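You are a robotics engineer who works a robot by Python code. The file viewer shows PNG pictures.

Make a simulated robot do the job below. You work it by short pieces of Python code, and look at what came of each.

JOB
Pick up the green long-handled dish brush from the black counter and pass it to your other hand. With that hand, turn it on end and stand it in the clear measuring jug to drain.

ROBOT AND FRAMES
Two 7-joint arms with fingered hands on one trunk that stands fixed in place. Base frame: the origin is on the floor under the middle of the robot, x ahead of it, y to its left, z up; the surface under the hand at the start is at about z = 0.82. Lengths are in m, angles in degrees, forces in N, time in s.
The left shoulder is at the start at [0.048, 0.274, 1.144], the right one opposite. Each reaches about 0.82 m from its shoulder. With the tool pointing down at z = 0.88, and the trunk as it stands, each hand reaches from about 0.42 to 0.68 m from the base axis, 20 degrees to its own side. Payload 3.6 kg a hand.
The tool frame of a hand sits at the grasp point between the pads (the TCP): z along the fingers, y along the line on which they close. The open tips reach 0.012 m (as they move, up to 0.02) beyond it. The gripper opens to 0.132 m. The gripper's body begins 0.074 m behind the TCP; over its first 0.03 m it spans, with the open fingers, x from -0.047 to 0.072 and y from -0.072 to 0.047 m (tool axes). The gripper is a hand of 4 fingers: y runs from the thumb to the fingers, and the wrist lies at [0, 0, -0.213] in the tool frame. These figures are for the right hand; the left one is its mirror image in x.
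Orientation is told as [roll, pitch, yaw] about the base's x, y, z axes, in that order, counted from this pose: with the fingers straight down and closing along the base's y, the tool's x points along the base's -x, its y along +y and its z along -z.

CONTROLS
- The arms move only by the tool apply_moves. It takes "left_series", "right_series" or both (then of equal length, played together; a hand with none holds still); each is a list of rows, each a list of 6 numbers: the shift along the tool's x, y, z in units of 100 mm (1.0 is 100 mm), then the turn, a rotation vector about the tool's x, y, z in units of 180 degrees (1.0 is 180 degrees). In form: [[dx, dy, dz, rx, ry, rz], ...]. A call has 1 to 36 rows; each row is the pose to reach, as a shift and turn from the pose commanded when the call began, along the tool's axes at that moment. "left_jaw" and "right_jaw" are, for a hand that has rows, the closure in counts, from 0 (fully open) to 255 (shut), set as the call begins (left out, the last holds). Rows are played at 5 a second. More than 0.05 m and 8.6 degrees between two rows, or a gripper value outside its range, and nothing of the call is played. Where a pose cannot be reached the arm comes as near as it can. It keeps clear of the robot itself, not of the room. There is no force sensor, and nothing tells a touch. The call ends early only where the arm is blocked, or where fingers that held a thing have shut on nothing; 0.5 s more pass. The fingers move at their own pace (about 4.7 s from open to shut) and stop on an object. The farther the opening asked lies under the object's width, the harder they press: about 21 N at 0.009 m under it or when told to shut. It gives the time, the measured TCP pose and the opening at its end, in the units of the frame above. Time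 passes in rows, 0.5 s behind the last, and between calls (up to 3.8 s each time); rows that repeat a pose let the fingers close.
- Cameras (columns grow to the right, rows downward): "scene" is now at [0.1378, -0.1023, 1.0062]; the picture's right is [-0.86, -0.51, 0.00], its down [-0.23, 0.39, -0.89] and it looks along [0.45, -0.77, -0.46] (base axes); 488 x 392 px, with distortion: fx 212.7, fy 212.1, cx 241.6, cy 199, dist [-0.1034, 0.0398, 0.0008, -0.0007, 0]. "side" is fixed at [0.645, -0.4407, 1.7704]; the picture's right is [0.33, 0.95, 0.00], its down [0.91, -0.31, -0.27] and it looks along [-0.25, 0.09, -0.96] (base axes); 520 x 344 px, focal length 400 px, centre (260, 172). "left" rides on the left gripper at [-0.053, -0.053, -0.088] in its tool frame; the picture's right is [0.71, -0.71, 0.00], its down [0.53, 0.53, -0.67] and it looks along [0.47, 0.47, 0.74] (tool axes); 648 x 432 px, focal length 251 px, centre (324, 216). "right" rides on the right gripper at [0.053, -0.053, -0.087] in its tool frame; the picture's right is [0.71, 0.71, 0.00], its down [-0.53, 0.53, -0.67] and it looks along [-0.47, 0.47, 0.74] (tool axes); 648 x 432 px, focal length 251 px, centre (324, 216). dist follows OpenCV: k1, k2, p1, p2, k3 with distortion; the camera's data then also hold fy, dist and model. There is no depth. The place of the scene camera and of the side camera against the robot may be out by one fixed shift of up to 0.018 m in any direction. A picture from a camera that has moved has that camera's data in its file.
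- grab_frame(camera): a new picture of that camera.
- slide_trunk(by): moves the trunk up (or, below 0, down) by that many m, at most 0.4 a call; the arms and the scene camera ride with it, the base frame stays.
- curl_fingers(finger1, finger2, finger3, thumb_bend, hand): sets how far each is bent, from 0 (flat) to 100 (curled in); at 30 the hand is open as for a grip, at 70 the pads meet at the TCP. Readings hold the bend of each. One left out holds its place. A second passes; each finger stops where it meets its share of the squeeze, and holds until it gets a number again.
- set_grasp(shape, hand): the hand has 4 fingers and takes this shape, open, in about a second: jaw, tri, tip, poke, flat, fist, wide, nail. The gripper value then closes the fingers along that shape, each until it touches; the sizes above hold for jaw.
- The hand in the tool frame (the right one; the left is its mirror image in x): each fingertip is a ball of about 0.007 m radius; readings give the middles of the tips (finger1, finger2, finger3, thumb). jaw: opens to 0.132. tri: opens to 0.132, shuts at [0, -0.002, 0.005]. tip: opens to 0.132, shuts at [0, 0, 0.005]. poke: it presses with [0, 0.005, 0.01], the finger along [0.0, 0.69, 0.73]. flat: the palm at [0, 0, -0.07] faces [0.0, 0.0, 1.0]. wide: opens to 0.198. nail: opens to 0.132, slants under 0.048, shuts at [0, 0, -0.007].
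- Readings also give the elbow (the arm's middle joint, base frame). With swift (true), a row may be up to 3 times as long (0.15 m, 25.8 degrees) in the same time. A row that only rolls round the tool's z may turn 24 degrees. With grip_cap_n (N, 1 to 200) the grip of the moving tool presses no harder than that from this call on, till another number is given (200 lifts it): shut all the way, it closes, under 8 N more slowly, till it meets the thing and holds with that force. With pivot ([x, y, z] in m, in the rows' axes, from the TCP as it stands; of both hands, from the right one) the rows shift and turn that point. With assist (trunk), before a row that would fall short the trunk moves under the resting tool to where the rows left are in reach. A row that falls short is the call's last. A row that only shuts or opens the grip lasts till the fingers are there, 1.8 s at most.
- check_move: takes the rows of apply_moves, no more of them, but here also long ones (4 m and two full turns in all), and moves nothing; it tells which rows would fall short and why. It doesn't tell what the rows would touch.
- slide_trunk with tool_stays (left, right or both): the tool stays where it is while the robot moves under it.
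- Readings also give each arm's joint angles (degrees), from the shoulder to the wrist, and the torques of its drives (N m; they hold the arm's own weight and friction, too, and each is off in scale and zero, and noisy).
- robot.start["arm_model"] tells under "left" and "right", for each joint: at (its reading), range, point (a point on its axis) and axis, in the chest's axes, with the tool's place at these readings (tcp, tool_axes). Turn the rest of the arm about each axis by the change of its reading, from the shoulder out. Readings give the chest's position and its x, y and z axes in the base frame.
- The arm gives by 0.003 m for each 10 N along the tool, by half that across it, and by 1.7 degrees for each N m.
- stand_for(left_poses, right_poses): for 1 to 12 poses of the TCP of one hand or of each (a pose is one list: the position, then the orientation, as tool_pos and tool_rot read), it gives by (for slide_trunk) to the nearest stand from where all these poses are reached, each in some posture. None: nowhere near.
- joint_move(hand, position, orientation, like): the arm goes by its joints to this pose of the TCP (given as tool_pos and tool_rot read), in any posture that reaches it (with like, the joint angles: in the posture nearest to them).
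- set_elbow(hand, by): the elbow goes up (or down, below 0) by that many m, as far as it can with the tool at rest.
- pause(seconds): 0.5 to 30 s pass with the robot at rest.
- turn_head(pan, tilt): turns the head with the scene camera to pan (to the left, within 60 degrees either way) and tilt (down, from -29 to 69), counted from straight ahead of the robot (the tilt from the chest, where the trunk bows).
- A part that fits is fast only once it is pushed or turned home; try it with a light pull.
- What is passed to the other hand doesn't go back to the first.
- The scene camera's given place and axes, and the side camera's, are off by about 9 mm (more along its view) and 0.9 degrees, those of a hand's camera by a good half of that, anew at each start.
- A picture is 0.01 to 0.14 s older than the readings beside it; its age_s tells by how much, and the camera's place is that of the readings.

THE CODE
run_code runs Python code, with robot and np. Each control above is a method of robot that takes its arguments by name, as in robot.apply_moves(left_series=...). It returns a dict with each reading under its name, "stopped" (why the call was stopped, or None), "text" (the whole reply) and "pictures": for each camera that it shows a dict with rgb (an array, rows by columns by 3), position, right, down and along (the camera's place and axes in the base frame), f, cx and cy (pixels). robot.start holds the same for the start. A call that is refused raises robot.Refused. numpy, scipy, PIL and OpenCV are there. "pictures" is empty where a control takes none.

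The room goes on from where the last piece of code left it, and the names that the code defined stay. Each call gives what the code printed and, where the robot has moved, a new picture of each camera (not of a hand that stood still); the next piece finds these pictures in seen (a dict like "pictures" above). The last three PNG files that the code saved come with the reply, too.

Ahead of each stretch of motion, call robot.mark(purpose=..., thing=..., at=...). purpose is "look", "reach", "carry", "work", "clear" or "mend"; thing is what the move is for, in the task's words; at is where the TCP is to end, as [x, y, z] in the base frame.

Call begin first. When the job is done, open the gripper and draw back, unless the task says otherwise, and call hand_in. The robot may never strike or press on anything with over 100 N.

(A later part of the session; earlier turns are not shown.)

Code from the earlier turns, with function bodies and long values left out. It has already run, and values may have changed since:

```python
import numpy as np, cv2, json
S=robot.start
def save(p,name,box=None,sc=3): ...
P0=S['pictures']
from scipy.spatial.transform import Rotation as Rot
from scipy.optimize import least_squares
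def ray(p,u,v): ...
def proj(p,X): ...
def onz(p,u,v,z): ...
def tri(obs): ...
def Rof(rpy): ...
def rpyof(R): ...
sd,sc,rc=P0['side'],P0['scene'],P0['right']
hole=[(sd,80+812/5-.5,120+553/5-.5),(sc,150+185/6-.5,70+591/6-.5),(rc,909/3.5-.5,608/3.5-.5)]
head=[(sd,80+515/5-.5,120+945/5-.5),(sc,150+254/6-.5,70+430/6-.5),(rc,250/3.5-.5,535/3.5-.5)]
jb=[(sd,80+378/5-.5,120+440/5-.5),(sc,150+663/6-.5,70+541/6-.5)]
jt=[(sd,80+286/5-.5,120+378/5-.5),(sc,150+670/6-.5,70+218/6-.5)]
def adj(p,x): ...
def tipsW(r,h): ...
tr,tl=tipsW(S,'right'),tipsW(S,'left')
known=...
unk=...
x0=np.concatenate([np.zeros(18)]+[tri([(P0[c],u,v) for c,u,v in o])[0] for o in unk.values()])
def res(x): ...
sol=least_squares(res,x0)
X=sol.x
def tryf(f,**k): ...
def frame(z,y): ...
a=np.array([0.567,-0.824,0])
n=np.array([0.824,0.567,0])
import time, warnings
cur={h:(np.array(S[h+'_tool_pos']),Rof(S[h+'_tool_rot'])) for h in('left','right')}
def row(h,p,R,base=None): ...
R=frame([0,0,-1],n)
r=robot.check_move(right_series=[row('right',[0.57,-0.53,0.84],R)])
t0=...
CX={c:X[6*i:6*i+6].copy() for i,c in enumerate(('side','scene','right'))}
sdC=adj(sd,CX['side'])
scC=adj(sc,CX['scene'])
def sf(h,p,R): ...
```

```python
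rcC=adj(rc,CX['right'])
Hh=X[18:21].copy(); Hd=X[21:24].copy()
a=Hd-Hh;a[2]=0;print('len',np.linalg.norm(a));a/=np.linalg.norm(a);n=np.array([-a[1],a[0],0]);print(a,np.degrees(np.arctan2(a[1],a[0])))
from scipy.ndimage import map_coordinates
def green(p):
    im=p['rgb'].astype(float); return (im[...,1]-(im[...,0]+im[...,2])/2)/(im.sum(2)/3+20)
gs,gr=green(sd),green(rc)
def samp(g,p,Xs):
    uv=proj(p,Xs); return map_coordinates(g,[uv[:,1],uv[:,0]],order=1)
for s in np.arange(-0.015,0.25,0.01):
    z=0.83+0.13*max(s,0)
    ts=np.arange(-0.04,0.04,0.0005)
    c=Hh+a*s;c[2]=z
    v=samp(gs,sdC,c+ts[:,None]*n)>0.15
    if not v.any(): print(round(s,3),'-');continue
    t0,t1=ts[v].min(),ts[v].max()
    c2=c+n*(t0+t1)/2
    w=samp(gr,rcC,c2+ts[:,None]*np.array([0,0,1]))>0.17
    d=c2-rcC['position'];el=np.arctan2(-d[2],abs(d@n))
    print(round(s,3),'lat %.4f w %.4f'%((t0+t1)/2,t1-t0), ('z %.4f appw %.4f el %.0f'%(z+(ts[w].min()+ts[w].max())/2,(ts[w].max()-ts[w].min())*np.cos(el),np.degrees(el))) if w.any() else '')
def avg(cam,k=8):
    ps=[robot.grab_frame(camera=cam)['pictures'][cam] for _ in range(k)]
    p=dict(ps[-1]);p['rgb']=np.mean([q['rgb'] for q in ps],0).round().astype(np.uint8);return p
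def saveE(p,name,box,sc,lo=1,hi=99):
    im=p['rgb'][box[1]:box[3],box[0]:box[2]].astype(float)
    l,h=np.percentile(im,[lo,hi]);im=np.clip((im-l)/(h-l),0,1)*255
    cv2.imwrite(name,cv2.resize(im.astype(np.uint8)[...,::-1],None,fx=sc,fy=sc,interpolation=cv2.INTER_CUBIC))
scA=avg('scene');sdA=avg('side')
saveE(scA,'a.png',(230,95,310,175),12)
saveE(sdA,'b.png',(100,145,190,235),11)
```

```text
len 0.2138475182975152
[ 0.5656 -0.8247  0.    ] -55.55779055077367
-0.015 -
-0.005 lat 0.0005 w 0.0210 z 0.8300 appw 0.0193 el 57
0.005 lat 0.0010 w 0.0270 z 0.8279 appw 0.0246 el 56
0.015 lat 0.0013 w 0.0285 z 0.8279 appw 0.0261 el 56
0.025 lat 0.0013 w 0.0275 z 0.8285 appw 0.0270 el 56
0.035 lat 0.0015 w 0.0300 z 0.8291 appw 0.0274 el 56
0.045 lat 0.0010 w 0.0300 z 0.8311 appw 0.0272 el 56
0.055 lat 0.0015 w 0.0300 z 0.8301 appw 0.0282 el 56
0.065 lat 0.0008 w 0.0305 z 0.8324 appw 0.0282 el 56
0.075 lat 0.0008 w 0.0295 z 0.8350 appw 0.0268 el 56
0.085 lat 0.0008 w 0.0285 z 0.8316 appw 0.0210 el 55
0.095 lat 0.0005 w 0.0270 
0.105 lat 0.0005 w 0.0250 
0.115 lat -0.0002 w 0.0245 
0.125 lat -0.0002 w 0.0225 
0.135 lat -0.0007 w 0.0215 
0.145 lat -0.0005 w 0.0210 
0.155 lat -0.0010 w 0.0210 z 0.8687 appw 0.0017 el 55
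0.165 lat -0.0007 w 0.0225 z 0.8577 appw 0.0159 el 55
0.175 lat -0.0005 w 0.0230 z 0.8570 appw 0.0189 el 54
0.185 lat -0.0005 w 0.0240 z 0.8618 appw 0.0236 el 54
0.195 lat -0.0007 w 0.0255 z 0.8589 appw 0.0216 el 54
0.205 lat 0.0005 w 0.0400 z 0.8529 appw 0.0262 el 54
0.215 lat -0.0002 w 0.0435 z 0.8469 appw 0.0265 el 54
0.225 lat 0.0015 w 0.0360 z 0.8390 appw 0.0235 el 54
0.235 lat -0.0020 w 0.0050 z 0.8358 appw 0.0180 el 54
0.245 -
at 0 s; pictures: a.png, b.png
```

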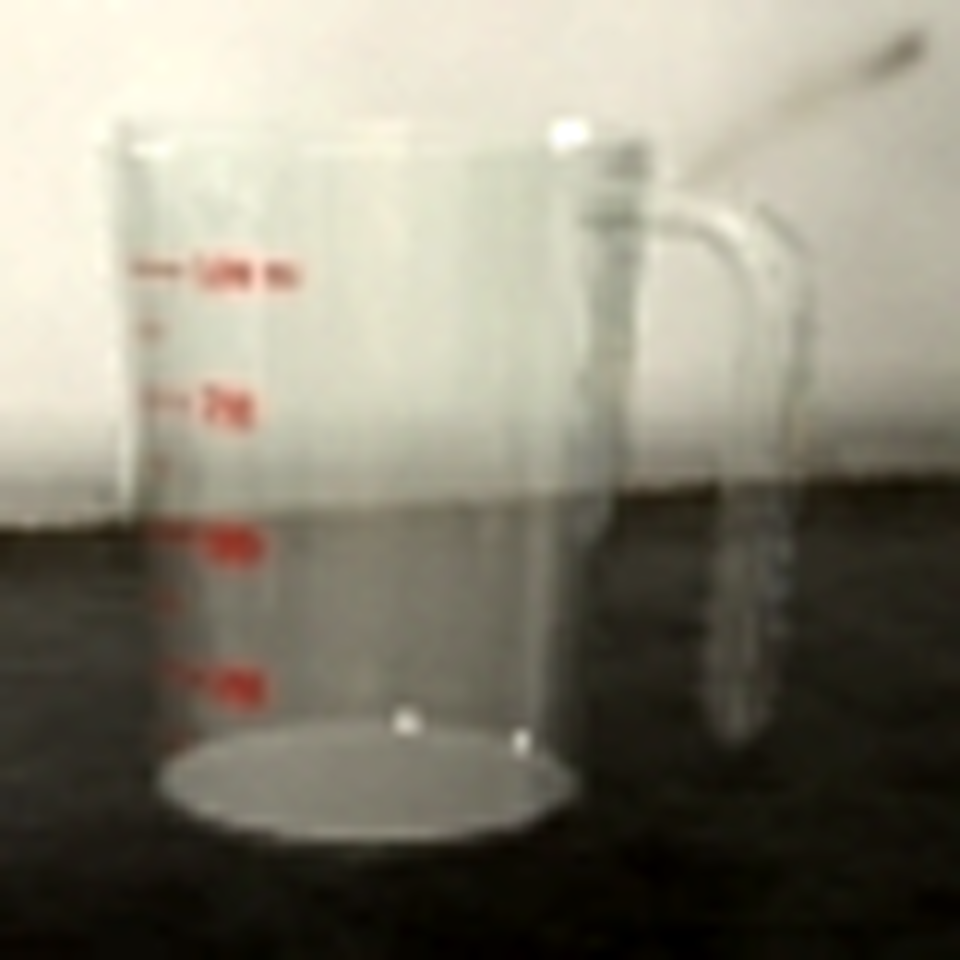

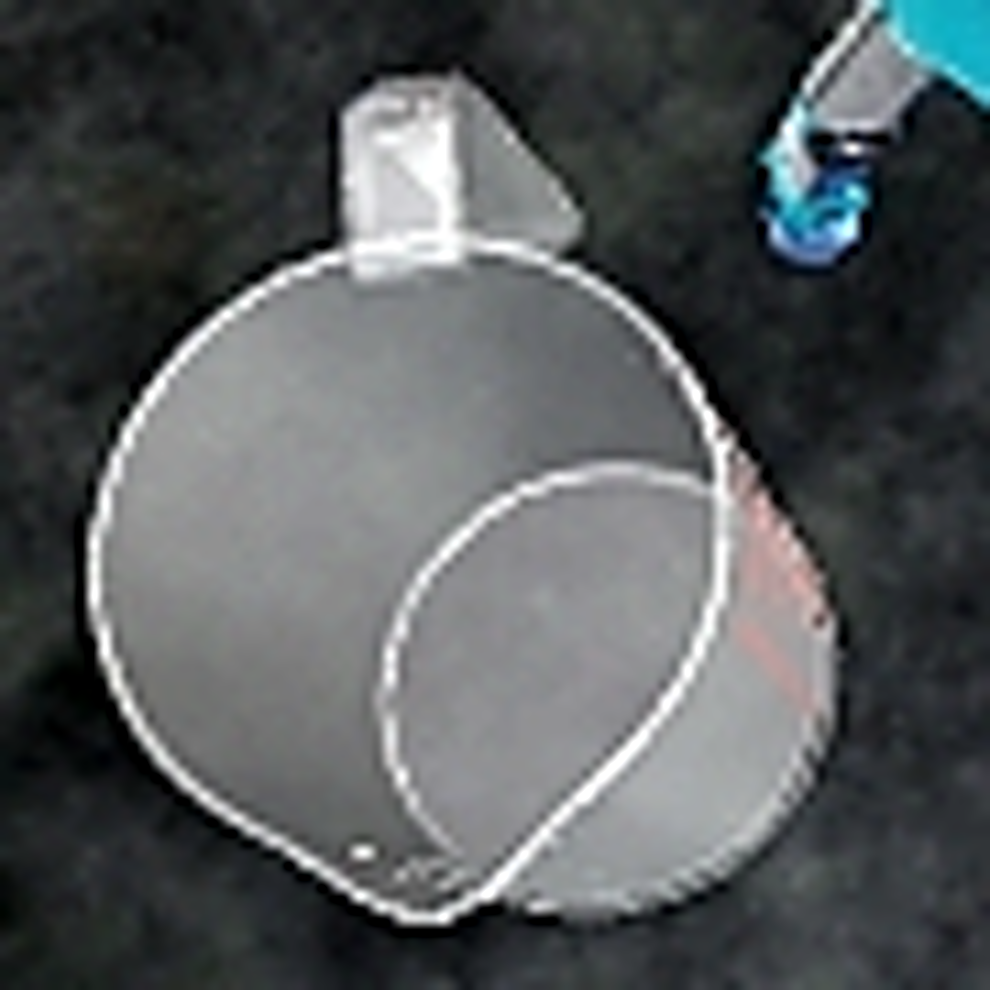

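```python
def b2(u,v): return (100+u/11-.5,145+v/11-.5)
def a2(u,v): return (230+u/12-.5,95+v/12-.5)
def circ(P):
    P=np.array(P)[:,:2];A=np.c_[2*P,np.ones(len(P))];s=np.linalg.lstsq(A,(P**2).sum(1),rcond=None)[0];return s[:2],np.sqrt(s[2]+s[:2]@s[:2])
rim=[onz(sdC,*b2(*q),0.964) for q in [(93,560),(130,410),(250,290),(410,242),(570,275),(690,380),(724,530),(140,740)]]
print(circ(rim)); J0=circ(rim)[0]
bot=[onz(sdC,*b2(*q),0.823) for q in [(383,690),(440,545),(620,466),(440,835),(600,912),(770,830),(835,680)]]
print(circ(bot))
sp=onz(sdC,*b2(430,920),0.964);print('spout',sp,np.linalg.norm(sp[:2]-J0),np.degrees(np.arctan2(*(sp[:2]-J0)[::-1])))
for q in [(343,170),(462,170),(402,170),(402,85)]:
    p=onz(sdC,*b2(*q),0.948);print(p,np.linalg.norm(p[:2]-J0),np.degrees(np.arctan2(*(p[:2]-J0)[::-1])))
haz=np.radians(162.5);hv=np.array([np.cos(haz),np.sin(haz),0]);hn=np.array([-hv[1],hv[0],0]);J=np.r_[J0,0]
def onplane(p,u,v,P,N):
    o,d=ray(p,u,v);return o+d*((P-o)@N)/(d@N)
for q in [(620,200),(700,208),(755,245),(778,310),(775,420),(760,550),(745,680),(735,750)]:
    p=onplane(scC,*a2(*q),J,hn);print(q,'r %.4f z %.4f'%((p-J)@hv,p[2]))
AM=S['arm_model']
chest=(np.array(S['chest position']),np.array(S['chest axes']).T)
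def fk(h,q,ch=None):
    m=AM[h];ch=ch or chest
    R=np.eye(3);t=np.zeros(3);pts=[]
    for i in range(7):
        p=np.array(m['point'][i]);ax=np.array(m['axis'][i]);ax=ax/np.linalg.norm(ax)
        pts.append(R@p+t)
        Ri=Rot.from_rotvec(ax*np.radians(q[i]-m['at'][i])).as_matrix()
        t=R@(p-Ri@p)+t;R=R@Ri
    T=R@np.array(m['tcp'])+t;RT=R@np.array(m['tool_axes']).T
    return ch[0]+ch[1]@T,ch[1]@RT,np.array(pts)@ch[1].T+ch[0]
for h in('left','right'): print(fk(h,S[h+'_joint angles']))
```

```text
(array([ 0.389 , -0.6322]), np.float64(0.05926740565653291))
(array([ 0.3895, -0.6307]), np.float64(0.049102096414422064))
spout [ 0.4589 -0.6458  0.964 ] 0.07113621488639231 -10.99600923797045
[ 0.3075 -0.629   0.948 ] 0.08155009972555904 177.73105282887295
[ 0.3152 -0.607   0.948 ] 0.07798638990117125 161.15680810449535
[ 0.3114 -0.6181  0.948 ] 0.07895081021514404 169.6998790283702
[ 0.2944 -0.6138  0.948 ] 0.09644210081159318 168.95036428382596
(620, 200) r 0.0612 z 0.9551
(700, 208) r 0.0803 z 0.9548
(755, 245) r 0.0935 z 0.9490
(778, 310) r 0.0997 z 0.9378
(775, 420) r 0.1011 z 0.9176
(760, 550) r 0.1001 z 0.8927
(745, 680) r 0.0991 z 0.8667
(735, 750) r 0.0982 z 0.8522
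(array([ 0.3486, -0.0635,  1.0766]), array([[-1.    , -0.0008,  0.0005],
       [-0.0008,  1.    , -0.0015],
       [-0.0005, -0.0015, -1.    ]]), array([[ 0.0287,  0.2144,  1.1173],
       [ 0.0482,  0.2741,  1.1433],
       [ 0.1357,  0.2677,  1.176 ],
       [ 0.3368,  0.2239,  1.2545],
       [ 0.3591,  0.1315,  1.2726],
       [ 0.3484, -0.0633,  1.2895],
       [ 0.3484, -0.0633,  1.2345]]))
(array([ 0.3768, -0.4619,  1.037 ]), array([[-1.0001, -0.0002,  0.0006],
       [-0.0002,  1.    , -0.0009],
       [-0.0006, -0.001 , -1.0001]]), array([[ 0.0287, -0.2148,  1.1173],
       [ 0.0426, -0.2813,  1.1218],
       [ 0.0607, -0.3728,  1.1294],
       [ 0.1295, -0.5802,  1.1571],
       [ 0.2178, -0.5595,  1.1904],
       [ 0.3767, -0.4616,  1.2499],
       [ 0.3768, -0.4617,  1.195 ]]))
at 0 s; pictures: none, as the robot has not moved
```

```python
from scipy.interpolate import CubicSpline, PchipInterpolator
from scipy.spatial.transform import RotationSpline, Slerp
Z=np.array([0,0,1.])
def az(d,el=0):
    d,el=np.radians(d),np.radians(el);return np.array([np.cos(d)*np.cos(el),np.sin(d)*np.cos(el),np.sin(el)])
hv=az(169);hn=az(259)
for q in [(620,200),(700,208),(755,245),(778,310),(775,420),(760,550),(745,680),(735,750)]:
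    p=onplane(scC,*a2(*q),J,hn);print(q,'r %.4f z %.4f'%((p-J)@hv,p[2]))
def xf(h,z,c):
    z=np.array(z,float);z/=np.linalg.norm(z);c=np.array(c,float);c=c-z*(c@z);c/=np.linalg.norm(c)
    ct=np.array([1 if h=='right' else -1,-1,0])/2**.5
    return np.stack([c,np.cross(z,c),z],1)@np.stack([ct,np.cross(Z,ct),Z],1).T
def Rax(ax,deg): ax=np.array(ax,float);return Rot.from_rotvec(ax/np.linalg.norm(ax)*np.radians(deg)).as_matrix()
def bez(ctrl):
    # Bezier curve over poses (de Casteljau); the first and last are met
    def f(u):
        P=[(np.array(p,float),R) for p,R in ctrl]
        while len(P)>1:
            P=[(p+(q-p)*u,R@Rot.from_rotvec(Rot.from_matrix(R.T@Q).as_rotvec()*u).as_matrix()) for (p,R),(q,Q) in zip(P,P[1:])]
        return P[0]
    return f
def ease(t): return 0.25*t+0.75*(3*t*t-2*t**3)
def sample(fs,step=0.035,turn=7.5,nmin=2):
    for N in range(nmin,200):
        out={h:[f(ease(i/N)) for i in range(N+1)] for h,f in fs.items()}
        if all(np.linalg.norm(p-q)<=step and np.degrees(Rot.from_matrix(R.T@Q).magnitude())<=turn for L in out.values() for (p,R),(q,Q) in zip(L,L[1:])):
            return {h:L[1:] for h,L in out.items()}
def rows(paths): return {h+'_series':[[float(v) for v in row(h,p,R)] for p,R in L] for h,L in paths.items()}
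last=dict(S)
def show(r,hs=('left','right')):
    print('stopped',r['stopped'],'clock',r.get('clock'),'chest',r.get('chest position'))
    for h in hs:
        print(h,*[(k,r.get(h+'_'+k)) for k in('tool_pos','tool_rot','grip_width','bend','fingertips','joint angles','joint torques','elbow')],sep='\n  ')
def play(paths,**k):
    r=robot.apply_moves(**rows(paths),**k)
    last.update(r)
    for h,L in paths.items():
        cur[h]=L[-1]
        e=np.array(r[h+'_tool_pos'])-L[-1][0];er=np.degrees(Rot.from_matrix(Rof(r[h+'_tool_rot']).T@L[-1][1]).magnitude())
        print(h,'rows',len(L),'err',e,round(er,2))
    show(r,tuple(paths))
    if r['stopped'] or 'short' in r['text']: print(r['text'])
    return r
def chk(paths): return robot.check_move(**rows(paths))['text']
def ik_track(h,q,L):
    q=np.array(q,float);lim=np.array(AM[h]['range']);out=[]
    for p,R in L:
        def f(x):
            T,RT,_=fk(h,x);return np.r_[(T-p)*1000,np.degrees(Rot.from_matrix(RT.T@R).as_rotvec())*3,(x-q)*0.05]
        q=least_squares(f,np.clip(q,lim[:,0]+.1,lim[:,1]-.1),bounds=lim.T).x;out.append(q)
    return out
def sb(s,z): p=Hh+a*s;p[2]=z;return p
tilt=12
Rp=xf('right',a*np.sin(np.radians(tilt))-Z*np.cos(np.radians(tilt)),a)
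pp=sb(0.14,0.850)-Rp[:,2]*0.010
pre=pp-Rp[:,2]*0.06
Rh=Rax(Z,-72)@Rp; ph=np.array([0.44,-0.31,1.05])
def jugpose(c,azh,t=20,r=0.106,z=0.92):
    zt=az(azh+180,-t);return np.r_[c[:2],z]+az(azh)*r-zt*0.009, xf('right',zt,az(azh+90))
pj,Rj=jugpose(J0,169); pj2,Rj2=jugpose(np.array([0.46,-0.34]),220)
chainR=[(pre,Rp),(pp,Rp),(pre,Rp),(ph,Rh),(ph-Rh[:,2]*0.06,Rh),(pj-Rj[:,2]*0.06,Rj),(pj,Rj),(pj2,Rj2)]
print(chk({'right':chainR}))
q=S['right_joint angles'];prev=cur['right']
for w in chainR:
    q=ik_track('right',q,sample({'r':bez([prev,w])})['r'])[-1];prev=w;print(w[0],q.round(),fk('right',q)[2][3],np.linalg.norm(fk('right',q)[0]-w[0]).round(4))
hd=az(-55.5-72);zl=az(-55.5-72+90)
pl=ph-hd*0.115-Z*0.03;Rl=xf('left',zl,Z)
Ri=xf('left',az(-55),az(-145))
chainL=[(pl-zl*0.07,Rl),(pl,Rl),(np.array([0.46,-0.34,1.2]),Ri),(np.array([0.46,-0.34,1.04]),Ri),(np.array([0.46,-0.34,1.02])+az(125)*0.06,xf('left',az(-55,18),az(-145)))]
print(chk({'left':chainL}))
print(chk({'left':chainL[:-1]+[(np.array([0.46,-0.34,1.02])-az(125)*0.06,xf('left',az(-55,-18),az(-145)))]}))
q=S['left_joint angles'];prev=cur['left']
for w in chainL:
    q=ik_track('left',q,sample({'r':bez([prev,w])})['r'])[-1];prev=w;print(w[0],q.round(),fk('left',q)[2][3],np.linalg.norm(fk('left',q)[0]-w[0]).round(4))
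```

```text
(620, 200) r 0.0565 z 0.9544
(700, 208) r 0.0746 z 0.9539
(755, 245) r 0.0871 z 0.9479
(778, 310) r 0.0931 z 0.9363
(775, 420) r 0.0944 z 0.9156
(760, 550) r 0.0934 z 0.8901
(745, 680) r 0.0925 z 0.8634
(735, 750) r 0.0916 z 0.8486
right hand would fall short: row 6, 7, 8 (row 6: joint 4 at its end (1 is at the shoulder); short by 0.223 m and 42.0 degrees; another posture of the arm reaches the last pose; with assist the robot looks for a place from which the rows are in reach)
right fingertips at the last pose, as now bent (base frame): [[0.394, -0.461, 0.875], [0.328, -0.383, 0.875], [0.355, -0.36, 0.971], [0.421, -0.439, 0.971]]
[ 0.584  -0.5546  0.9185] [  65.   61.  -44.   52. -114.   90.   11.] [ 0.2714 -0.4965  1.0991] 0.0
[ 0.591  -0.5649  0.8598] [  62.   56.  -46.   44. -115.   83.    8.] [ 0.2801 -0.4824  1.075 ] 0.0
[ 0.584  -0.5546  0.9185] [  65.   61.  -44.   52. -114.   90.   11.] [ 0.2715 -0.4965  1.0991] 0.0
[ 0.44 -0.31  1.05] [ 86.  65. -59.  99. -79. 115. 137.] [ 0.2791 -0.4836  1.1881] 0.0
[ 0.4476 -0.3001  1.1087] [101.  65. -70.  91. -71. 115. 133.] [ 0.2776 -0.4638  1.2429] 0.0
[ 0.2213 -0.5996  0.9436] [  62.  144. -131.  131.  -93.  -41.   43.] [-0.1042 -0.5132  1.271 ] 0.0
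[ 0.2767 -0.6104  0.9231] [  67.  133. -130.  126.  -81.  -40.   35.] [-0.0637 -0.5474  1.2458] 0.0
[ 0.3723 -0.4136  0.9231] [  65.  114. -111.  123. -131.  -33.   68.] [ 0.0354 -0.5796  1.2166] 0.0
left hand would fall short: row 1, 2, 3, 4, 5 (row 1: joint 5 at its end (1 is at the shoulder); short by 0.027 m and 15.0 degrees; the last pose is in reach with the trunk moved by -0.05 m; with assist the robot looks for a place from which the rows are in reach)
left fingertips at the last pose, as now bent (base frame): [[0.376, -0.311, 1.072], [0.461, -0.252, 1.072], [0.479, -0.278, 0.974], [0.394, -0.338, 0.974]]
left hand would fall short: row 1, 2, 3, 4, 5 (row 1: joint 5 at its end (1 is at the shoulder); short by 0.027 m and 15.0 degrees; no clear posture reaches the last pose from here; with assist the robot looks for a place from which the rows are in reach)
left fingertips at the last pose, as now bent (base frame): [[0.463, -0.436, 1.069], [0.548, -0.377, 1.069], [0.529, -0.351, 0.971], [0.445, -0.41, 0.971]]
[ 0.4545 -0.1762  1.02  ] [ 145.  -13. -133.  102. -164.   72.  131.] [0.2106 0.0436 1.2847] 0.0
[ 0.51   -0.2188  1.02  ] [ 140.  -17. -139.   84. -164.   60.  130.] [0.2243 0.0376 1.2527] 0.0
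[ 0.46 -0.34  1.2 ] [ 115.   -0.  -78.   68. -164.   35.  -40.] [0.3102 0.1214 1.2224] 0.0015
[ 0.46 -0.34  1.04] [ 140.  -23. -130.   65. -164.   43.   30.] [0.204  0.0159 1.2327] 0.005
[ 0.4256 -0.2909  1.02  ] [ 142.  -23. -128.   82. -164.   72.   36.] [0.1986 0.014  1.237 ] 0.0175
at 0 s; pictures: scene, side
```

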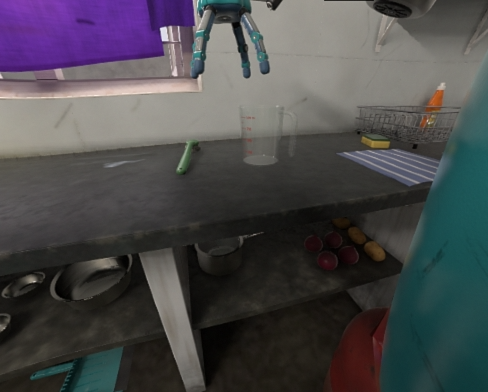

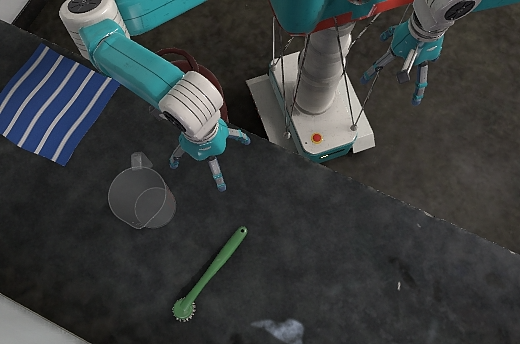

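```python
def rodr(ax,th):
    K=np.array([[0,-ax[2],ax[1]],[ax[2],0,-ax[0]],[-ax[1],ax[0],0]]);return np.eye(3)+np.sin(th)*K+(1-np.cos(th))*K@K
MM={h:dict(p=np.array(m['point']),ax=np.array(m['axis'])/np.linalg.norm(m['axis'],axis=1)[:,None],at=np.array(m['at']),tcp=np.array(m['tcp']),ta=np.array(m['tool_axes']).T,lim=np.array(m['range'])) for h,m in AM.items()}
def fk(h,q,ch=None):
    m=MM[h];ch=ch or chest
    R=np.eye(3);t=np.zeros(3);pts=[]
    for i in range(7):
        p=m['p'][i];pts.append(R@p+t);Ri=rodr(m['ax'][i],np.radians(q[i]-m['at'][i]))
        t=R@(p-Ri@p)+t;R=R@Ri
    return ch[0]+ch[1]@(R@m['tcp']+t),ch[1]@R@m['ta'],np.array(pts)@ch[1].T+ch[0]
rng=np.random.default_rng(0)
def ik_all(h,p,R,N=60):
    lim=MM[h]['lim'];sols=[]
    for _ in range(N):
        q0=rng.uniform(lim[:,0],lim[:,1])
        def f(x):
            T,RT,_=fk(h,x);return np.r_[(T-p)*1000,(RT-R).ravel()*100]
        s=least_squares(f,q0,bounds=lim.T,max_nfev=40)
        if s.cost<0.1 and all(np.abs(s.x-o).max()>15 for o in sols): sols.append(s.x)
    return sorted(sols,key=lambda q:(q[5]>0,fk(h,q)[2][3][2]))
pj,Rj=jugpose(J0,169,15,0.091,0.925);pj2,Rj2=jugpose(np.array([0.47,-0.32]),220,15,0.091,0.925)
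for nm,h,p,R in[('prejug','right',pj-Rj[:,2]*0.04,Rj),('jug2','right',pj2,Rj2),('Lpre','left',pl-zl*0.07,Rl),('Lins','left',np.array([0.47,-0.32,1.04]),Ri)]:
    print(nm,p,sf(h,p,R))
    for q in ik_all(h,p,R): print('  ',q.round(),fk(h,q)[2][3].round(3))
```

```text
prejug [ 0.2532 -0.6058  0.9377] 0.0
   [ -15.   10.   72.  129.   74.  -70. -171.] [-0.063 -0.359  0.827]
   [  23.    8.  103.  129.   59. -110.  172.] [ 0.141 -0.345  0.83 ]
   [ -28.   15.   62.  129.   78.  -55. -167.] [-0.126 -0.38   0.861]
   [ -49.   31.   48.  128.   83.  -27. -160.] [-0.204 -0.434  0.96 ]
   [ -66.   49.   39.  127.   56.   -1. -123.] [-0.216 -0.488  1.072]
   [  84.  146. -142.  127.  -94.  -34.   38.] [-0.131 -0.521  1.213]
   [ 106.   75.  142.  126.  -62. -108.   53.] [ 0.207 -0.529  1.234]
   [  49.  131. -123.  128.  -83.  -57.   39.] [-0.038 -0.547  1.268]
   [-30. 130. -61. 129. -69. -83.  45.] [ 0.086 -0.544  1.279]
   [ 17. 127. -98. 129. -77. -68.  41.] [ 0.015 -0.55   1.28 ]
   [151.  93. 118. 124. -73. -82.  43.] [ 0.083 -0.555  1.28 ]
   [  -8.    7.   78.  129. -108.   79.    6.] [-0.022 -0.35   0.815]
   [  24.    8.  104.  129. -121.  112.   -9.] [ 0.148 -0.345  0.832]
   [ -32.   18.   59.  129. -101.   50.   14.] [-0.145 -0.389  0.876]
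   [-58.  40.  43. 127. -96.  13.  24.] [-0.218 -0.463  1.018]
   [ 102.   72.  143.  126.  121.  112. -124.] [ 0.222 -0.524  1.223]
   [  79.  143. -140.  127.   88.   38. -142.] [-0.115 -0.528  1.226]
   [ 117.   82.  138.  125.  113.   99. -131.] [ 0.165 -0.542  1.258]
   [ -42.  133.  -52.  128.  114.   88. -132.] [ 0.112 -0.538  1.274]
   [ 142.   91.  124.  124.  108.   86. -136.] [ 0.101 -0.553  1.278]
   [ -21.  129.  -67.  129.  109.   80. -136.] [ 0.07  -0.546  1.281]
   [ 161.   94.  110.  123.  106.   79. -138.] [ 0.065 -0.556  1.282]
jug2 [ 0.3936 -0.3841  0.9273] 0.0
   [  20.   -1.   63.  123.   70. -114.  171.] [ 0.139 -0.296  0.823]
   [-22.  55.  18. 121. 112. -38. 171.] [-0.051 -0.54   0.957]
   [-28.  72.  11. 121. 140. -22. 149.] [-0.042 -0.578  1.036]
   [-30.  78.   8. 121. 160. -19. 131.] [-0.031 -0.587  1.069]
   [ -31.  100.   -5.  121. -130.  -26.   69.] [ 0.023 -0.592  1.164]
   [ 169.  113.  146.  118. -126.  -33.   61.] [ 0.05  -0.581  1.194]
   [  19.  109.  -63.  123. -117.  -34.   58.] [ 0.057 -0.584  1.199]
   [  34.  109.  -78.  124. -118.  -34.   57.] [ 0.059 -0.584  1.201]
   [  66.  109. -112.  124. -119.  -35.   57.] [ 0.062 -0.583  1.204]
   [  99.  108. -146.  122. -119.  -37.   56.] [ 0.068 -0.581  1.209]
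   [   7.    8.   49.  123. -101.   97.   -4.] [ 0.074 -0.346  0.813]
   [  21.   -2.   64.  123. -110.  115.   -9.] [ 0.143 -0.292  0.824]
   [-12.  32.  30. 122. -86.  64.  -2.] [-0.022 -0.46   0.864]
   [-22.  55.  18. 121. -68.  38.  -9.] [-0.051 -0.54   0.957]
   [-29.  74.  10. 121. -33.  21. -38.] [-0.038 -0.582  1.049]
   [-30.  80.   7. 121. -13.  18. -56.] [-0.027 -0.589  1.078]
   [-31.  85.   5. 121.   7.  18. -73.] [-0.017 -0.593  1.101]
   [-32.  93.   1. 121.  32.  21. -96.] [ 0.002 -0.595  1.134]
   [ -30.  102.   -7.  121.   53.   27. -113.] [ 0.029 -0.591  1.171]
   [ 170.  113.  146.  117.   54.   33. -119.] [ 0.05  -0.581  1.195]
   [  -3.  108.  -40.  122.   63.   33. -121.] [ 0.053 -0.585  1.196]
   [  27.  109.  -71.  124.   63.   34. -123.] [ 0.058 -0.584  1.2  ]
   [  54.  109.  -99.  124.   62.   35. -123.] [ 0.061 -0.583  1.203]
   [  76.  109. -122.  123.   61.   35. -124.] [ 0.063 -0.582  1.205]
   [  99.  108. -147.  122.   61.   37. -124.] [ 0.068 -0.581  1.209]
Lpre [ 0.4545 -0.1762  1.02  ] 0.0
   [ 26. -19. -43. 102. -24. -43. 156.] [0.15  0.151 0.857]
   [ 35. -11. -48. 102. -26. -49. 172.] [0.198 0.184 0.868]
   [  54.    2.  -62.  103.  -25.  -59. -161.] [0.283 0.228 0.927]
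   [  67.    8.  -73.  104.  -22.  -66. -144.] [0.326 0.239 0.991]
   [  83.   12.  -85.  104.  -16.  -72. -126.] [0.353 0.231 1.069]
   [  97.   11.  -97.  104.  -10.  -76. -110.] [0.355 0.207 1.141]
   [ 140.   -9. -130.  103.   13.  -74.  -57.] [0.239 0.066 1.283]
   [ 22. -22. -41. 102. 157.  42. -30.] [0.134 0.139 0.857]
   [ 81.  11. -84. 104. 163.  72.  52.] [0.351 0.232 1.062]
   [ 145.  -13. -133.  102. -164.   72.  131.] [0.212 0.045 1.285]
Lins [ 0.47 -0.32  1.04] -0.3
   [ 56. -23. -41.  69.  -7. -27.  75.] [0.239 0.107 0.949]
   [ 61. -18. -48.  69. -11. -28.  90.] [0.264 0.121 0.965]
   [ 71. -11. -60.  69. -16. -31. 114.] [0.297 0.137 1.003]
   [ 87.  -5. -78.  70. -18. -37. 145.] [0.325 0.141 1.073]
   [ 97.  -4. -89.  70. -17. -40. 161.] [0.327 0.132 1.119]
   [ 114.   -7. -109.   70.  -12.  -44. -172.] [0.304 0.099 1.189]
   [ 75.  -9. -64.  69. 164.  32. -59.] [0.306 0.14  1.016]
at 0 s; pictures: scene, side
```

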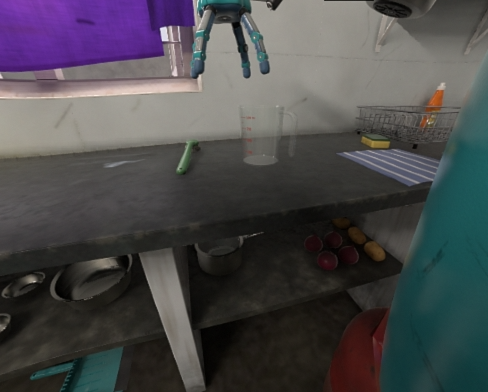

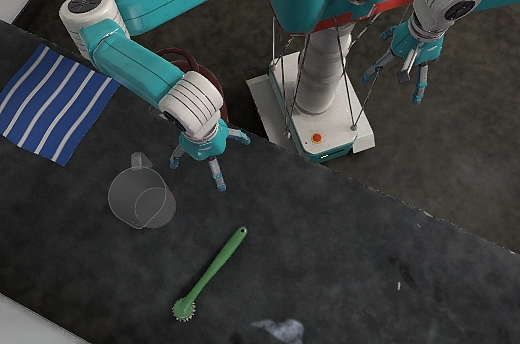

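```python
def chain(h,W,verbose=True):
    q=last[h+'_joint angles'];prev=cur[h]
    for w in W:
        q=ik_track(h,q,sample({'r':bez([prev,w])},nmin=1)['r'])[-1];prev=w
        if verbose: print('  ',w[0].round(3),q.round(),fk(h,q)[2][3].round(3),np.linalg.norm(fk(h,q)[0]-w[0]).round(4))
def chk1(paths): return chk(paths).split('\n')[0]
for hz in (5,15):
  hd=az(hz);zl=az(hz-90,-10)
  pl=np.array([0.47,-0.22,1.02]);Rl=xf('left',zl,Z)
  for jc in ([0.47,-0.30],[0.45,-0.33],[0.43,-0.36]):
    Ri=xf('left',az(hz-90),az(hz))
    chainL=[(pl-zl*0.07,Rl),(pl,Rl),(np.r_[jc,1.2],Ri),(np.r_[jc,1.05],Ri)]
    print(hz,jc,chk1({'left':chainL}))
    print('   toward',chk1({'left':chainL+[(np.r_[jc,1.02]-az(hz-90)*0.06,xf('left',az(hz-90,18),az(hz)))]}))
    print('   away',chk1({'left':chainL+[(np.r_[jc,1.02]+az(hz-90)*0.06,xf('left',az(hz-90,-18),az(hz)))]}))
  chain('left',chainL)
hz=10;hd=az(hz)
Rh=Rax(Z,hz+55.5)@Rp; ph=pl+hd*0.12+Z*0.03
for t in (15,30):
  for c,cn in ((Z,'top'),(None,'right')):
    def jp(cc,azh):
        zt=az(azh+180,-t);return np.r_[cc[:2],0.925]+az(azh)*0.091-zt*0.009, xf('right',zt,az(azh+90) if c is None else c)
    pj,Rj=jp(J0,169);pj2,Rj2=jp(np.array([0.46,-0.32]),215)
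    f=bez([(ph-Rh[:,2]*0.06,Rh),(np.array([0.5,-0.5,1.1]),Rh),(np.array([0.2,-0.6,1.0]),Rax(az(259),-25)@Rj),(pj-Rj[:,2]*0.04,Rj)])
    chainR=[(pre,Rp),(pp,Rp),(pre,Rp),(ph,Rh)]+[f(u) for u in np.linspace(0,1,9)]+[(pj,Rj),(pj2,Rj2),(pj,Rj),(pj-Rj[:,2]*0.06,Rj)]
    print(t,cn,chk1({'right':chainR}))
    if cn=='top': chain('right',chainR)
```

```text
5 [0.47, -0.3] every row is in reach
   toward every row is in reach
   away left hand would fall short: row 5 (row 5: the arm would meet the robot's body; short by 0.043 m and 12.0 degrees; no clear posture reaches the last pose from here; with assist the robot looks for a place from which the rows are in reach)
5 [0.45, -0.33] every row is in reach
   toward every row is in reach
   away left hand would fall short: row 5 (row 5: the arm would meet the robot's body; short by 0.067 m and 19.0 degrees; no clear posture reaches the last pose from here; with assist the robot looks for a place from which the rows are in reach)
5 [0.43, -0.36] left hand would fall short: row 3, 4 (row 3: the arm would meet the robot's body; short by 0.036 m and 15.0 degrees; the last pose is in reach with the trunk moved by -0.3 m; with assist the robot looks for a place from which the rows are in reach)
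   toward left hand would fall short: row 3, 4, 5 (row 3: the arm would meet the robot's body; short by 0.036 m and 15.0 degrees; another posture of the arm reaches the last pose; with assist the robot looks for a place from which the rows are in reach)
   away left hand would fall short: row 3, 4, 5 (row 3: the arm would meet the robot's body; short by 0.036 m and 15.0 degrees; no clear posture reaches the last pose from here; with assist the robot looks for a place from which the rows are in reach)
   [ 0.464 -0.151  1.032] [ 67.  24. -56.  92. -84.  25. -73.] [0.338 0.321 1.018] 0.0
   [ 0.47 -0.22  1.02] [ 70.  12. -57.  78. -84.  24. -77.] [0.34  0.253 1.017] 0.0
   [ 0.43 -0.36  1.2 ] [100.  -5. -59.  54. -62.  13.  11.] [0.323 0.123 1.15 ] 0.0
   [ 0.43 -0.36  1.05] [ 77. -14. -52.  52. -65.  16. -15.] [0.297 0.117 1.028] 0.0
15 [0.47, -0.3] every row is in reach
   toward every row is in reach
   away left hand would fall short: row 5 (row 5: the arm would meet the robot's body; short by 0.041 m and 11.0 degrees; no clear posture reaches the last pose from here; with assist the robot looks for a place from which the rows are in reach)
15 [0.45, -0.33] every row is in reach
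   toward left hand would fall short: row 5 (row 5: the arm would meet the robot's body; short by 0.021 m and 6.0 degrees; another posture of the arm reaches the last pose; with assist the robot looks for a place from which the rows are in reach)
   away left hand would fall short: row 5 (row 5: the arm would meet the robot's body; short by 0.056 m and 16.0 degrees; no clear posture reaches the last pose from here; with assist the robot looks for a place from which the rows are in reach)
15 [0.43, -0.36] left hand would fall short: row 3, 4 (row 3: the arm would meet the robot's body; short by 0.058 m and 24.0 degrees; the last pose is in reach with the trunk moved by -0.3 m; with assist the robot looks for a place from which the rows are in reach)
   toward left hand would fall short: row 3, 4, 5 (row 3: the arm would meet the robot's body; short by 0.058 m and 24.0 degrees; another posture of the arm reaches the last pose; with assist the robot looks for a place from which the rows are in reach)
   away left hand would fall short: row 3, 4, 5 (row 3: the arm would meet the robot's body; short by 0.058 m and 24.0 degrees; no clear posture reaches the last pose from here; with assist the robot looks for a place from which the rows are in reach)
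   [ 0.452 -0.153  1.032] [  72.   28.  -66.  102. -137.   19.  -12.] [0.345 0.333 1.047] 0.0
   [ 0.47 -0.22  1.02] [  77.   16.  -69.   87. -137.   15.  -14.] [0.351 0.265 1.051] 0.0
   [ 0.43 -0.36  1.2 ] [  84.  -20.  -29.   62. -136.   32.   45.] [0.289 0.087 1.065] 0.0
   [ 0.43 -0.36  1.05] [  67.  -19.  -44.   60. -132.   17.   36.] [0.271 0.109 0.989] 0.0
15 top right hand would fall short: row 11, 12, 13, 14, 15 (row 11: joint 2 at its end (1 is at the shoulder); short by 0.048 m and 11.0 degrees; another posture of the arm reaches the last pose; with assist the robot looks for a place from which the rows are in reach)
   [ 0.584 -0.555  0.918] [  65.   61.  -44.   52. -114.   90.   11.] [ 0.271 -0.497  1.099] 0.0
   [ 0.591 -0.565  0.86 ] [  62.   56.  -46.   44. -115.   83.    8.] [ 0.28  -0.482  1.075] 0.0
   [ 0.584 -0.555  0.918] [  65.   61.  -44.   52. -114.   90.   11.] [ 0.271 -0.497  1.099] 0.0
   [ 0.588 -0.199  1.05 ] [  85.   41.  -47.   74. -105.  104.  -10.] [ 0.344 -0.384  1.147] 0.0
   [ 0.576 -0.201  1.109] [  90.   42.  -45.   72. -102.  109.  -10.] [ 0.342 -0.379  1.18 ] 0.0
   [ 0.538 -0.304  1.101] [ 80.  59. -39.  88. -97. 109. -12.] [ 0.295 -0.47   1.162] 0.0
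   [ 0.486 -0.39   1.087] [ 65.  77. -30. 103. -93. 102. -13.] [ 0.212 -0.545  1.153] 0.0
   [ 0.426 -0.459  1.067] [ 39. 107. -21. 116. -81.  74. -18.] [ 0.074 -0.577  1.22 ] 0.0
   [ 0.366 -0.513  1.043] [ 45. 136. -53. 127. -71.  36. -29.] [-0.028 -0.523  1.309] 0.0
   [ 0.312 -0.554  1.017] [ 51. 147. -78. 134. -73.  13. -39.] [-0.082 -0.494  1.316] 0.0
   [ 0.271 -0.582  0.989] [ 33. 147. -90. 135. -85. -24. -34.] [-0.049 -0.485  1.342] 0.0064
   [ 0.249 -0.599  0.963] [  35.  141. -105.  133.  -83.  -43.  -44.] [-0.044 -0.51   1.317] 0.0
   [ 0.253 -0.606  0.938] [  38.  129. -115.  129.  -81.  -62.  -51.] [-0.018 -0.549  1.273] 0.0
   [ 0.291 -0.613  0.927] [  40.  125. -111.  125.  -75.  -57.  -53.] [-0.004 -0.561  1.256] 0.0
   [ 0.378 -0.377  0.927] [  48.  111.  -96.  130. -104.  -35.  -48.] [ 0.051 -0.582  1.208] 0.0
   [ 0.291 -0.613  0.927] [  41.  125. -112.  125.  -75.  -57.  -53.] [-0.005 -0.561  1.256] 0.0
   [ 0.234 -0.602  0.943] [  37.  131. -117.  130.  -84.  -64.  -49.] [-0.024 -0.543  1.281] 0.0
15 right every row is in reach
30 top right hand would fall short: row 11, 12, 13, 14, 16, 17 (row 11: joint 2 at its end (1 is at the shoulder); short by 0.023 m and 3.0 degrees; another posture of the arm reaches the last pose; with assist the robot looks for a place from which the rows are in reach)
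   [ 0.584 -0.555  0.918] [  65.   61.  -44.   52. -114.   90.   11.] [ 0.271 -0.497  1.099] 0.0
   [ 0.591 -0.565  0.86 ] [  62.   56.  -46.   44. -115.   83.    8.] [ 0.28  -0.482  1.075] 0.0
   [ 0.584 -0.555  0.918] [  65.   61.  -44.   52. -114.   90.   11.] [ 0.271 -0.497  1.099] 0.0
   [ 0.588 -0.199  1.05 ] [  85.   41.  -47.   74. -105.  104.  -10.] [ 0.344 -0.384  1.147] 0.0
   [ 0.576 -0.201  1.109] [  90.   42.  -45.   72. -102.  109.  -10.] [ 0.342 -0.379  1.18 ] 0.0
   [ 0.538 -0.304  1.101] [ 80.  59. -39.  87. -97. 110. -12.] [ 0.296 -0.468  1.162] 0.0
   [ 0.486 -0.39   1.087] [ 67.  76. -31. 100. -92. 105. -14.] [ 0.219 -0.54   1.154] 0.0
   [ 0.427 -0.459  1.068] [ 43. 100. -21. 112. -82.  85. -18.] [ 0.099 -0.581  1.195] 0.0
   [ 0.367 -0.514  1.045] [ 43. 131. -47. 122. -67.  49. -30.] [-0.01  -0.534  1.299] 0.0
   [ 0.313 -0.554  1.02 ] [ 50. 144. -70. 129. -65.  29. -41.] [-0.066 -0.503  1.315] 0.0
   [ 0.273 -0.583  0.994] [ 59. 147. -90. 131. -69.  17. -48.] [-0.099 -0.5    1.295] 0.0098
   [ 0.252 -0.6    0.97 ] [ 29. 147. -91. 133. -89. -24. -28.] [-0.039 -0.483  1.347] 0.0019
   [ 0.258 -0.607  0.95 ] [ 31. 139. -99. 132. -80. -37. -42.] [-0.031 -0.514  1.318] 0.0
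   [ 0.292 -0.613  0.93 ] [ 33. 133. -95. 128. -71. -35. -49.] [-0.013 -0.537  1.294] 0.0
   [ 0.379 -0.377  0.93 ] [  39.  116.  -75.  134. -102.  -13.  -40.] [ 0.038 -0.574  1.234] 0.0
   [ 0.292 -0.613  0.93 ] [ 33. 133. -96. 128. -71. -35. -49.] [-0.014 -0.537  1.294] 0.0
   [ 0.241 -0.603  0.96 ] [  30.  143. -101.  133.  -84.  -39.  -39.] [-0.037 -0.501  1.33 ] 0.0
30 right right hand would fall short: row 11, 12, 13 (row 11: joint 2 at its end (1 is at the shoulder); short by 0.025 m and 9.0 degrees; another posture of the arm reaches the last pose; with assist the robot looks for a place from which the rows are in reach)
at 0 s; pictures: scene, side
```

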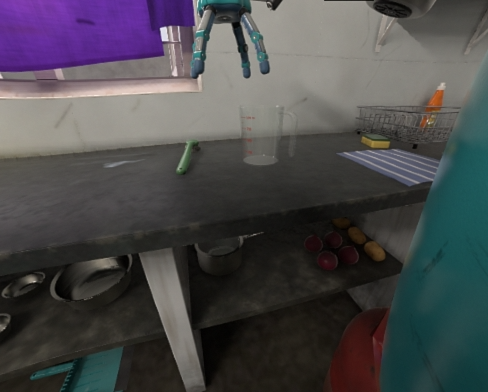

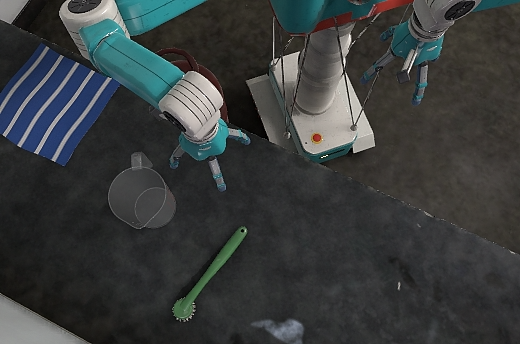

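```python
pre=pp-Rp[:,2]*0.055
path=sample({'right':bez([cur['right'],(pre-Rp[:,2]*0.07,Rax(Z,-25)@Rp),(pre,Rp)])},turn=8.2)
print(len(path['right']),chk1(path))
robot.mark(purpose='reach',thing='green dish brush',at=[float(v) for v in pp])
r=play(path,right_jaw=110)
```

```text
15 every row is in reach
right rows 15 err [-0.0009  0.001   0.002 ] 0.2
stopped None clock 4.0 chest [0.0097, -0.0003, 1.1162]
right
  ('tool_pos', [0.5836, -0.5545, 0.9156])
  ('tool_rot', [-8.4, 8.5, 78.7])
  ('grip_width', 0.0753)
  ('bend', [47.0, 47.0, 47.0, 47.0])
  ('fingertips', [[0.044, -0.0005, 0.0058], [0.0004, 0.0436, 0.0045], [-0.0432, 0.0004, 0.0051], [0.0, -0.0441, 0.0053]])
  ('joint angles', [67.8, 63.4, -53.6, 52.8, -107.2, 87.0, 12.8])
  ('joint torques', [13.62, 7.32, 5.46, 0.68, -0.15, -0.1, 0.0])
  ('elbow', [0.2703, -0.4997, 1.112])
at 4 s; pictures: scene, right, side
```

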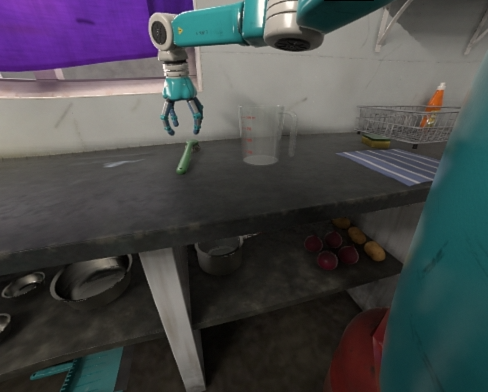

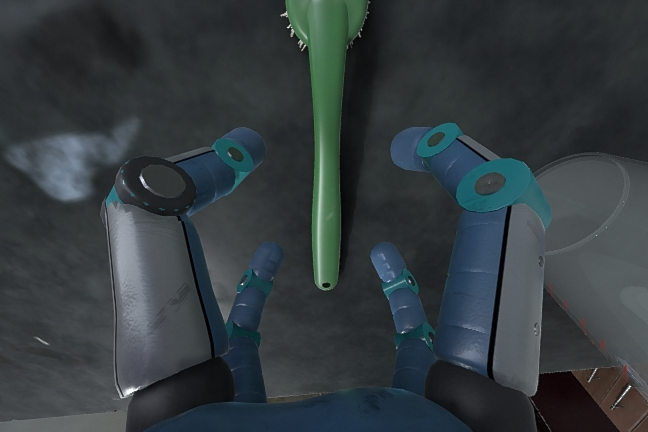

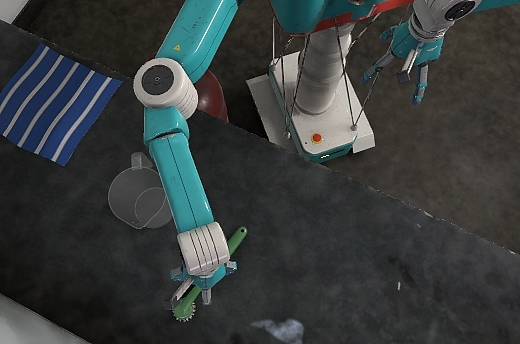

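```python
P1={k:dict(v) for k,v in seen.items()}; r1=dict(r)
rc1=P1['right']
print(proj(rc1,tipsW(r,'right')), proj(scC,tipsW(r,'right')))
save(rc1,'a.png',(200,0,460,300),4)
save(P1['scene'],'b.png',(150,90,220,180),11)
print(tri([(rc1,326.5,285),(rcC,)+hole[2][1:]]),tri([(rc1,326.5,285),(rc,)+hole[2][1:]]), tri([(rc1,326.5,285),(rcC,)+hole[2][1:],(sdC,)+hole[0][1:],(scC,)+hole[1][1:]]))
g1=green(rc1)
for s in np.arange(-0.005,0.21,0.01):
    z=np.interp(s,[0,0.07,0.17,0.2],[0.829,0.834,0.856,0.858])
    ts=np.arange(-0.03,0.03,0.0002);c=sb(s,z)
    v=samp(g1,rc1,c+ts[:,None]*n)>0.2
    if v.any(): print(round(s,3),round(z,4),'lat %.4f w %.4f'%((ts[v].min()+ts[v].max())/2,ts[v].max()-ts[v].min()),proj(rc1,c))
```

```text
[[404.5368 143.6127]
 [381.5463 249.8053]
 [270.6033 249.2318]
 [245.7437 144.7638]] [[197.546  123.1729]
 [195.3771 130.7448]
 [172.1925 132.0499]
 [175.9911 123.978 ]]
(array([ 0.5117, -0.4519,  0.8369]), [0.0005861676385029673, 0.0005861676385031852]) (array([ 0.5114, -0.4498,  0.8363]), [0.0018930156919308777, 0.0018930156919308146]) (array([ 0.5124, -0.4515,  0.8359]), [0.0013489193225953372, 0.0004500733709193125, 0.0009191580494078415, 0.0005399459208273036])
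-0.005 0.829 lat -0.0012 w 0.0200 [[324.4758 283.0477]]
0.005 0.8294 lat -0.0004 w 0.0236 [[324.4696 275.9603]]
0.015 0.8301 lat -0.0004 w 0.0244 [[324.4645 268.8148]]
0.025 0.8308 lat -0.0003 w 0.0250 [[324.4591 261.3315]]
0.035 0.8315 lat -0.0013 w 0.0266 [[324.4535 253.4859]]
0.045 0.8322 lat -0.0002 w 0.0256 [[324.4476 245.2511]]
0.055 0.8329 lat -0.0012 w 0.0272 [[324.4415 236.5973]]
0.065 0.8336 lat -0.0013 w 0.0270 [[324.4349 227.4918]]
0.075 0.8351 lat -0.0012 w 0.0256 [[324.4313 218.3502]]
0.085 0.8373 lat -0.0012 w 0.0248 [[324.4306 209.0824]]
0.095 0.8395 lat -0.0016 w 0.0228 [[324.43   199.1593]]
0.105 0.8417 lat -0.0013 w 0.0214 [[324.4293 188.5089]]
0.115 0.8439 lat -0.0014 w 0.0200 [[324.4285 177.0481]]
0.125 0.8461 lat -0.0009 w 0.0178 [[324.4277 164.6809]]
0.135 0.8483 lat -0.0011 w 0.0170 [[324.4268 151.2953]]
0.145 0.8505 lat -0.0014 w 0.0172 [[324.4258 136.76  ]]
0.155 0.8527 lat -0.0010 w 0.0164 [[324.4247 120.9203]]
0.165 0.8549 lat -0.0010 w 0.0168 [[324.4236 103.5924]]
0.175 0.8563 lat -0.0011 w 0.0182 [[324.4174  84.49  ]]
0.185 0.857 lat -0.0012 w 0.0196 [[324.4057  63.6477]]
0.195 0.8577 lat -0.0008 w 0.0244 [[324.393   41.0099]]
0.205 0.858 lat -0.0007 w 0.0378 [[324.3769  16.4597]]
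at 4 s; pictures: a.png, b.png
```

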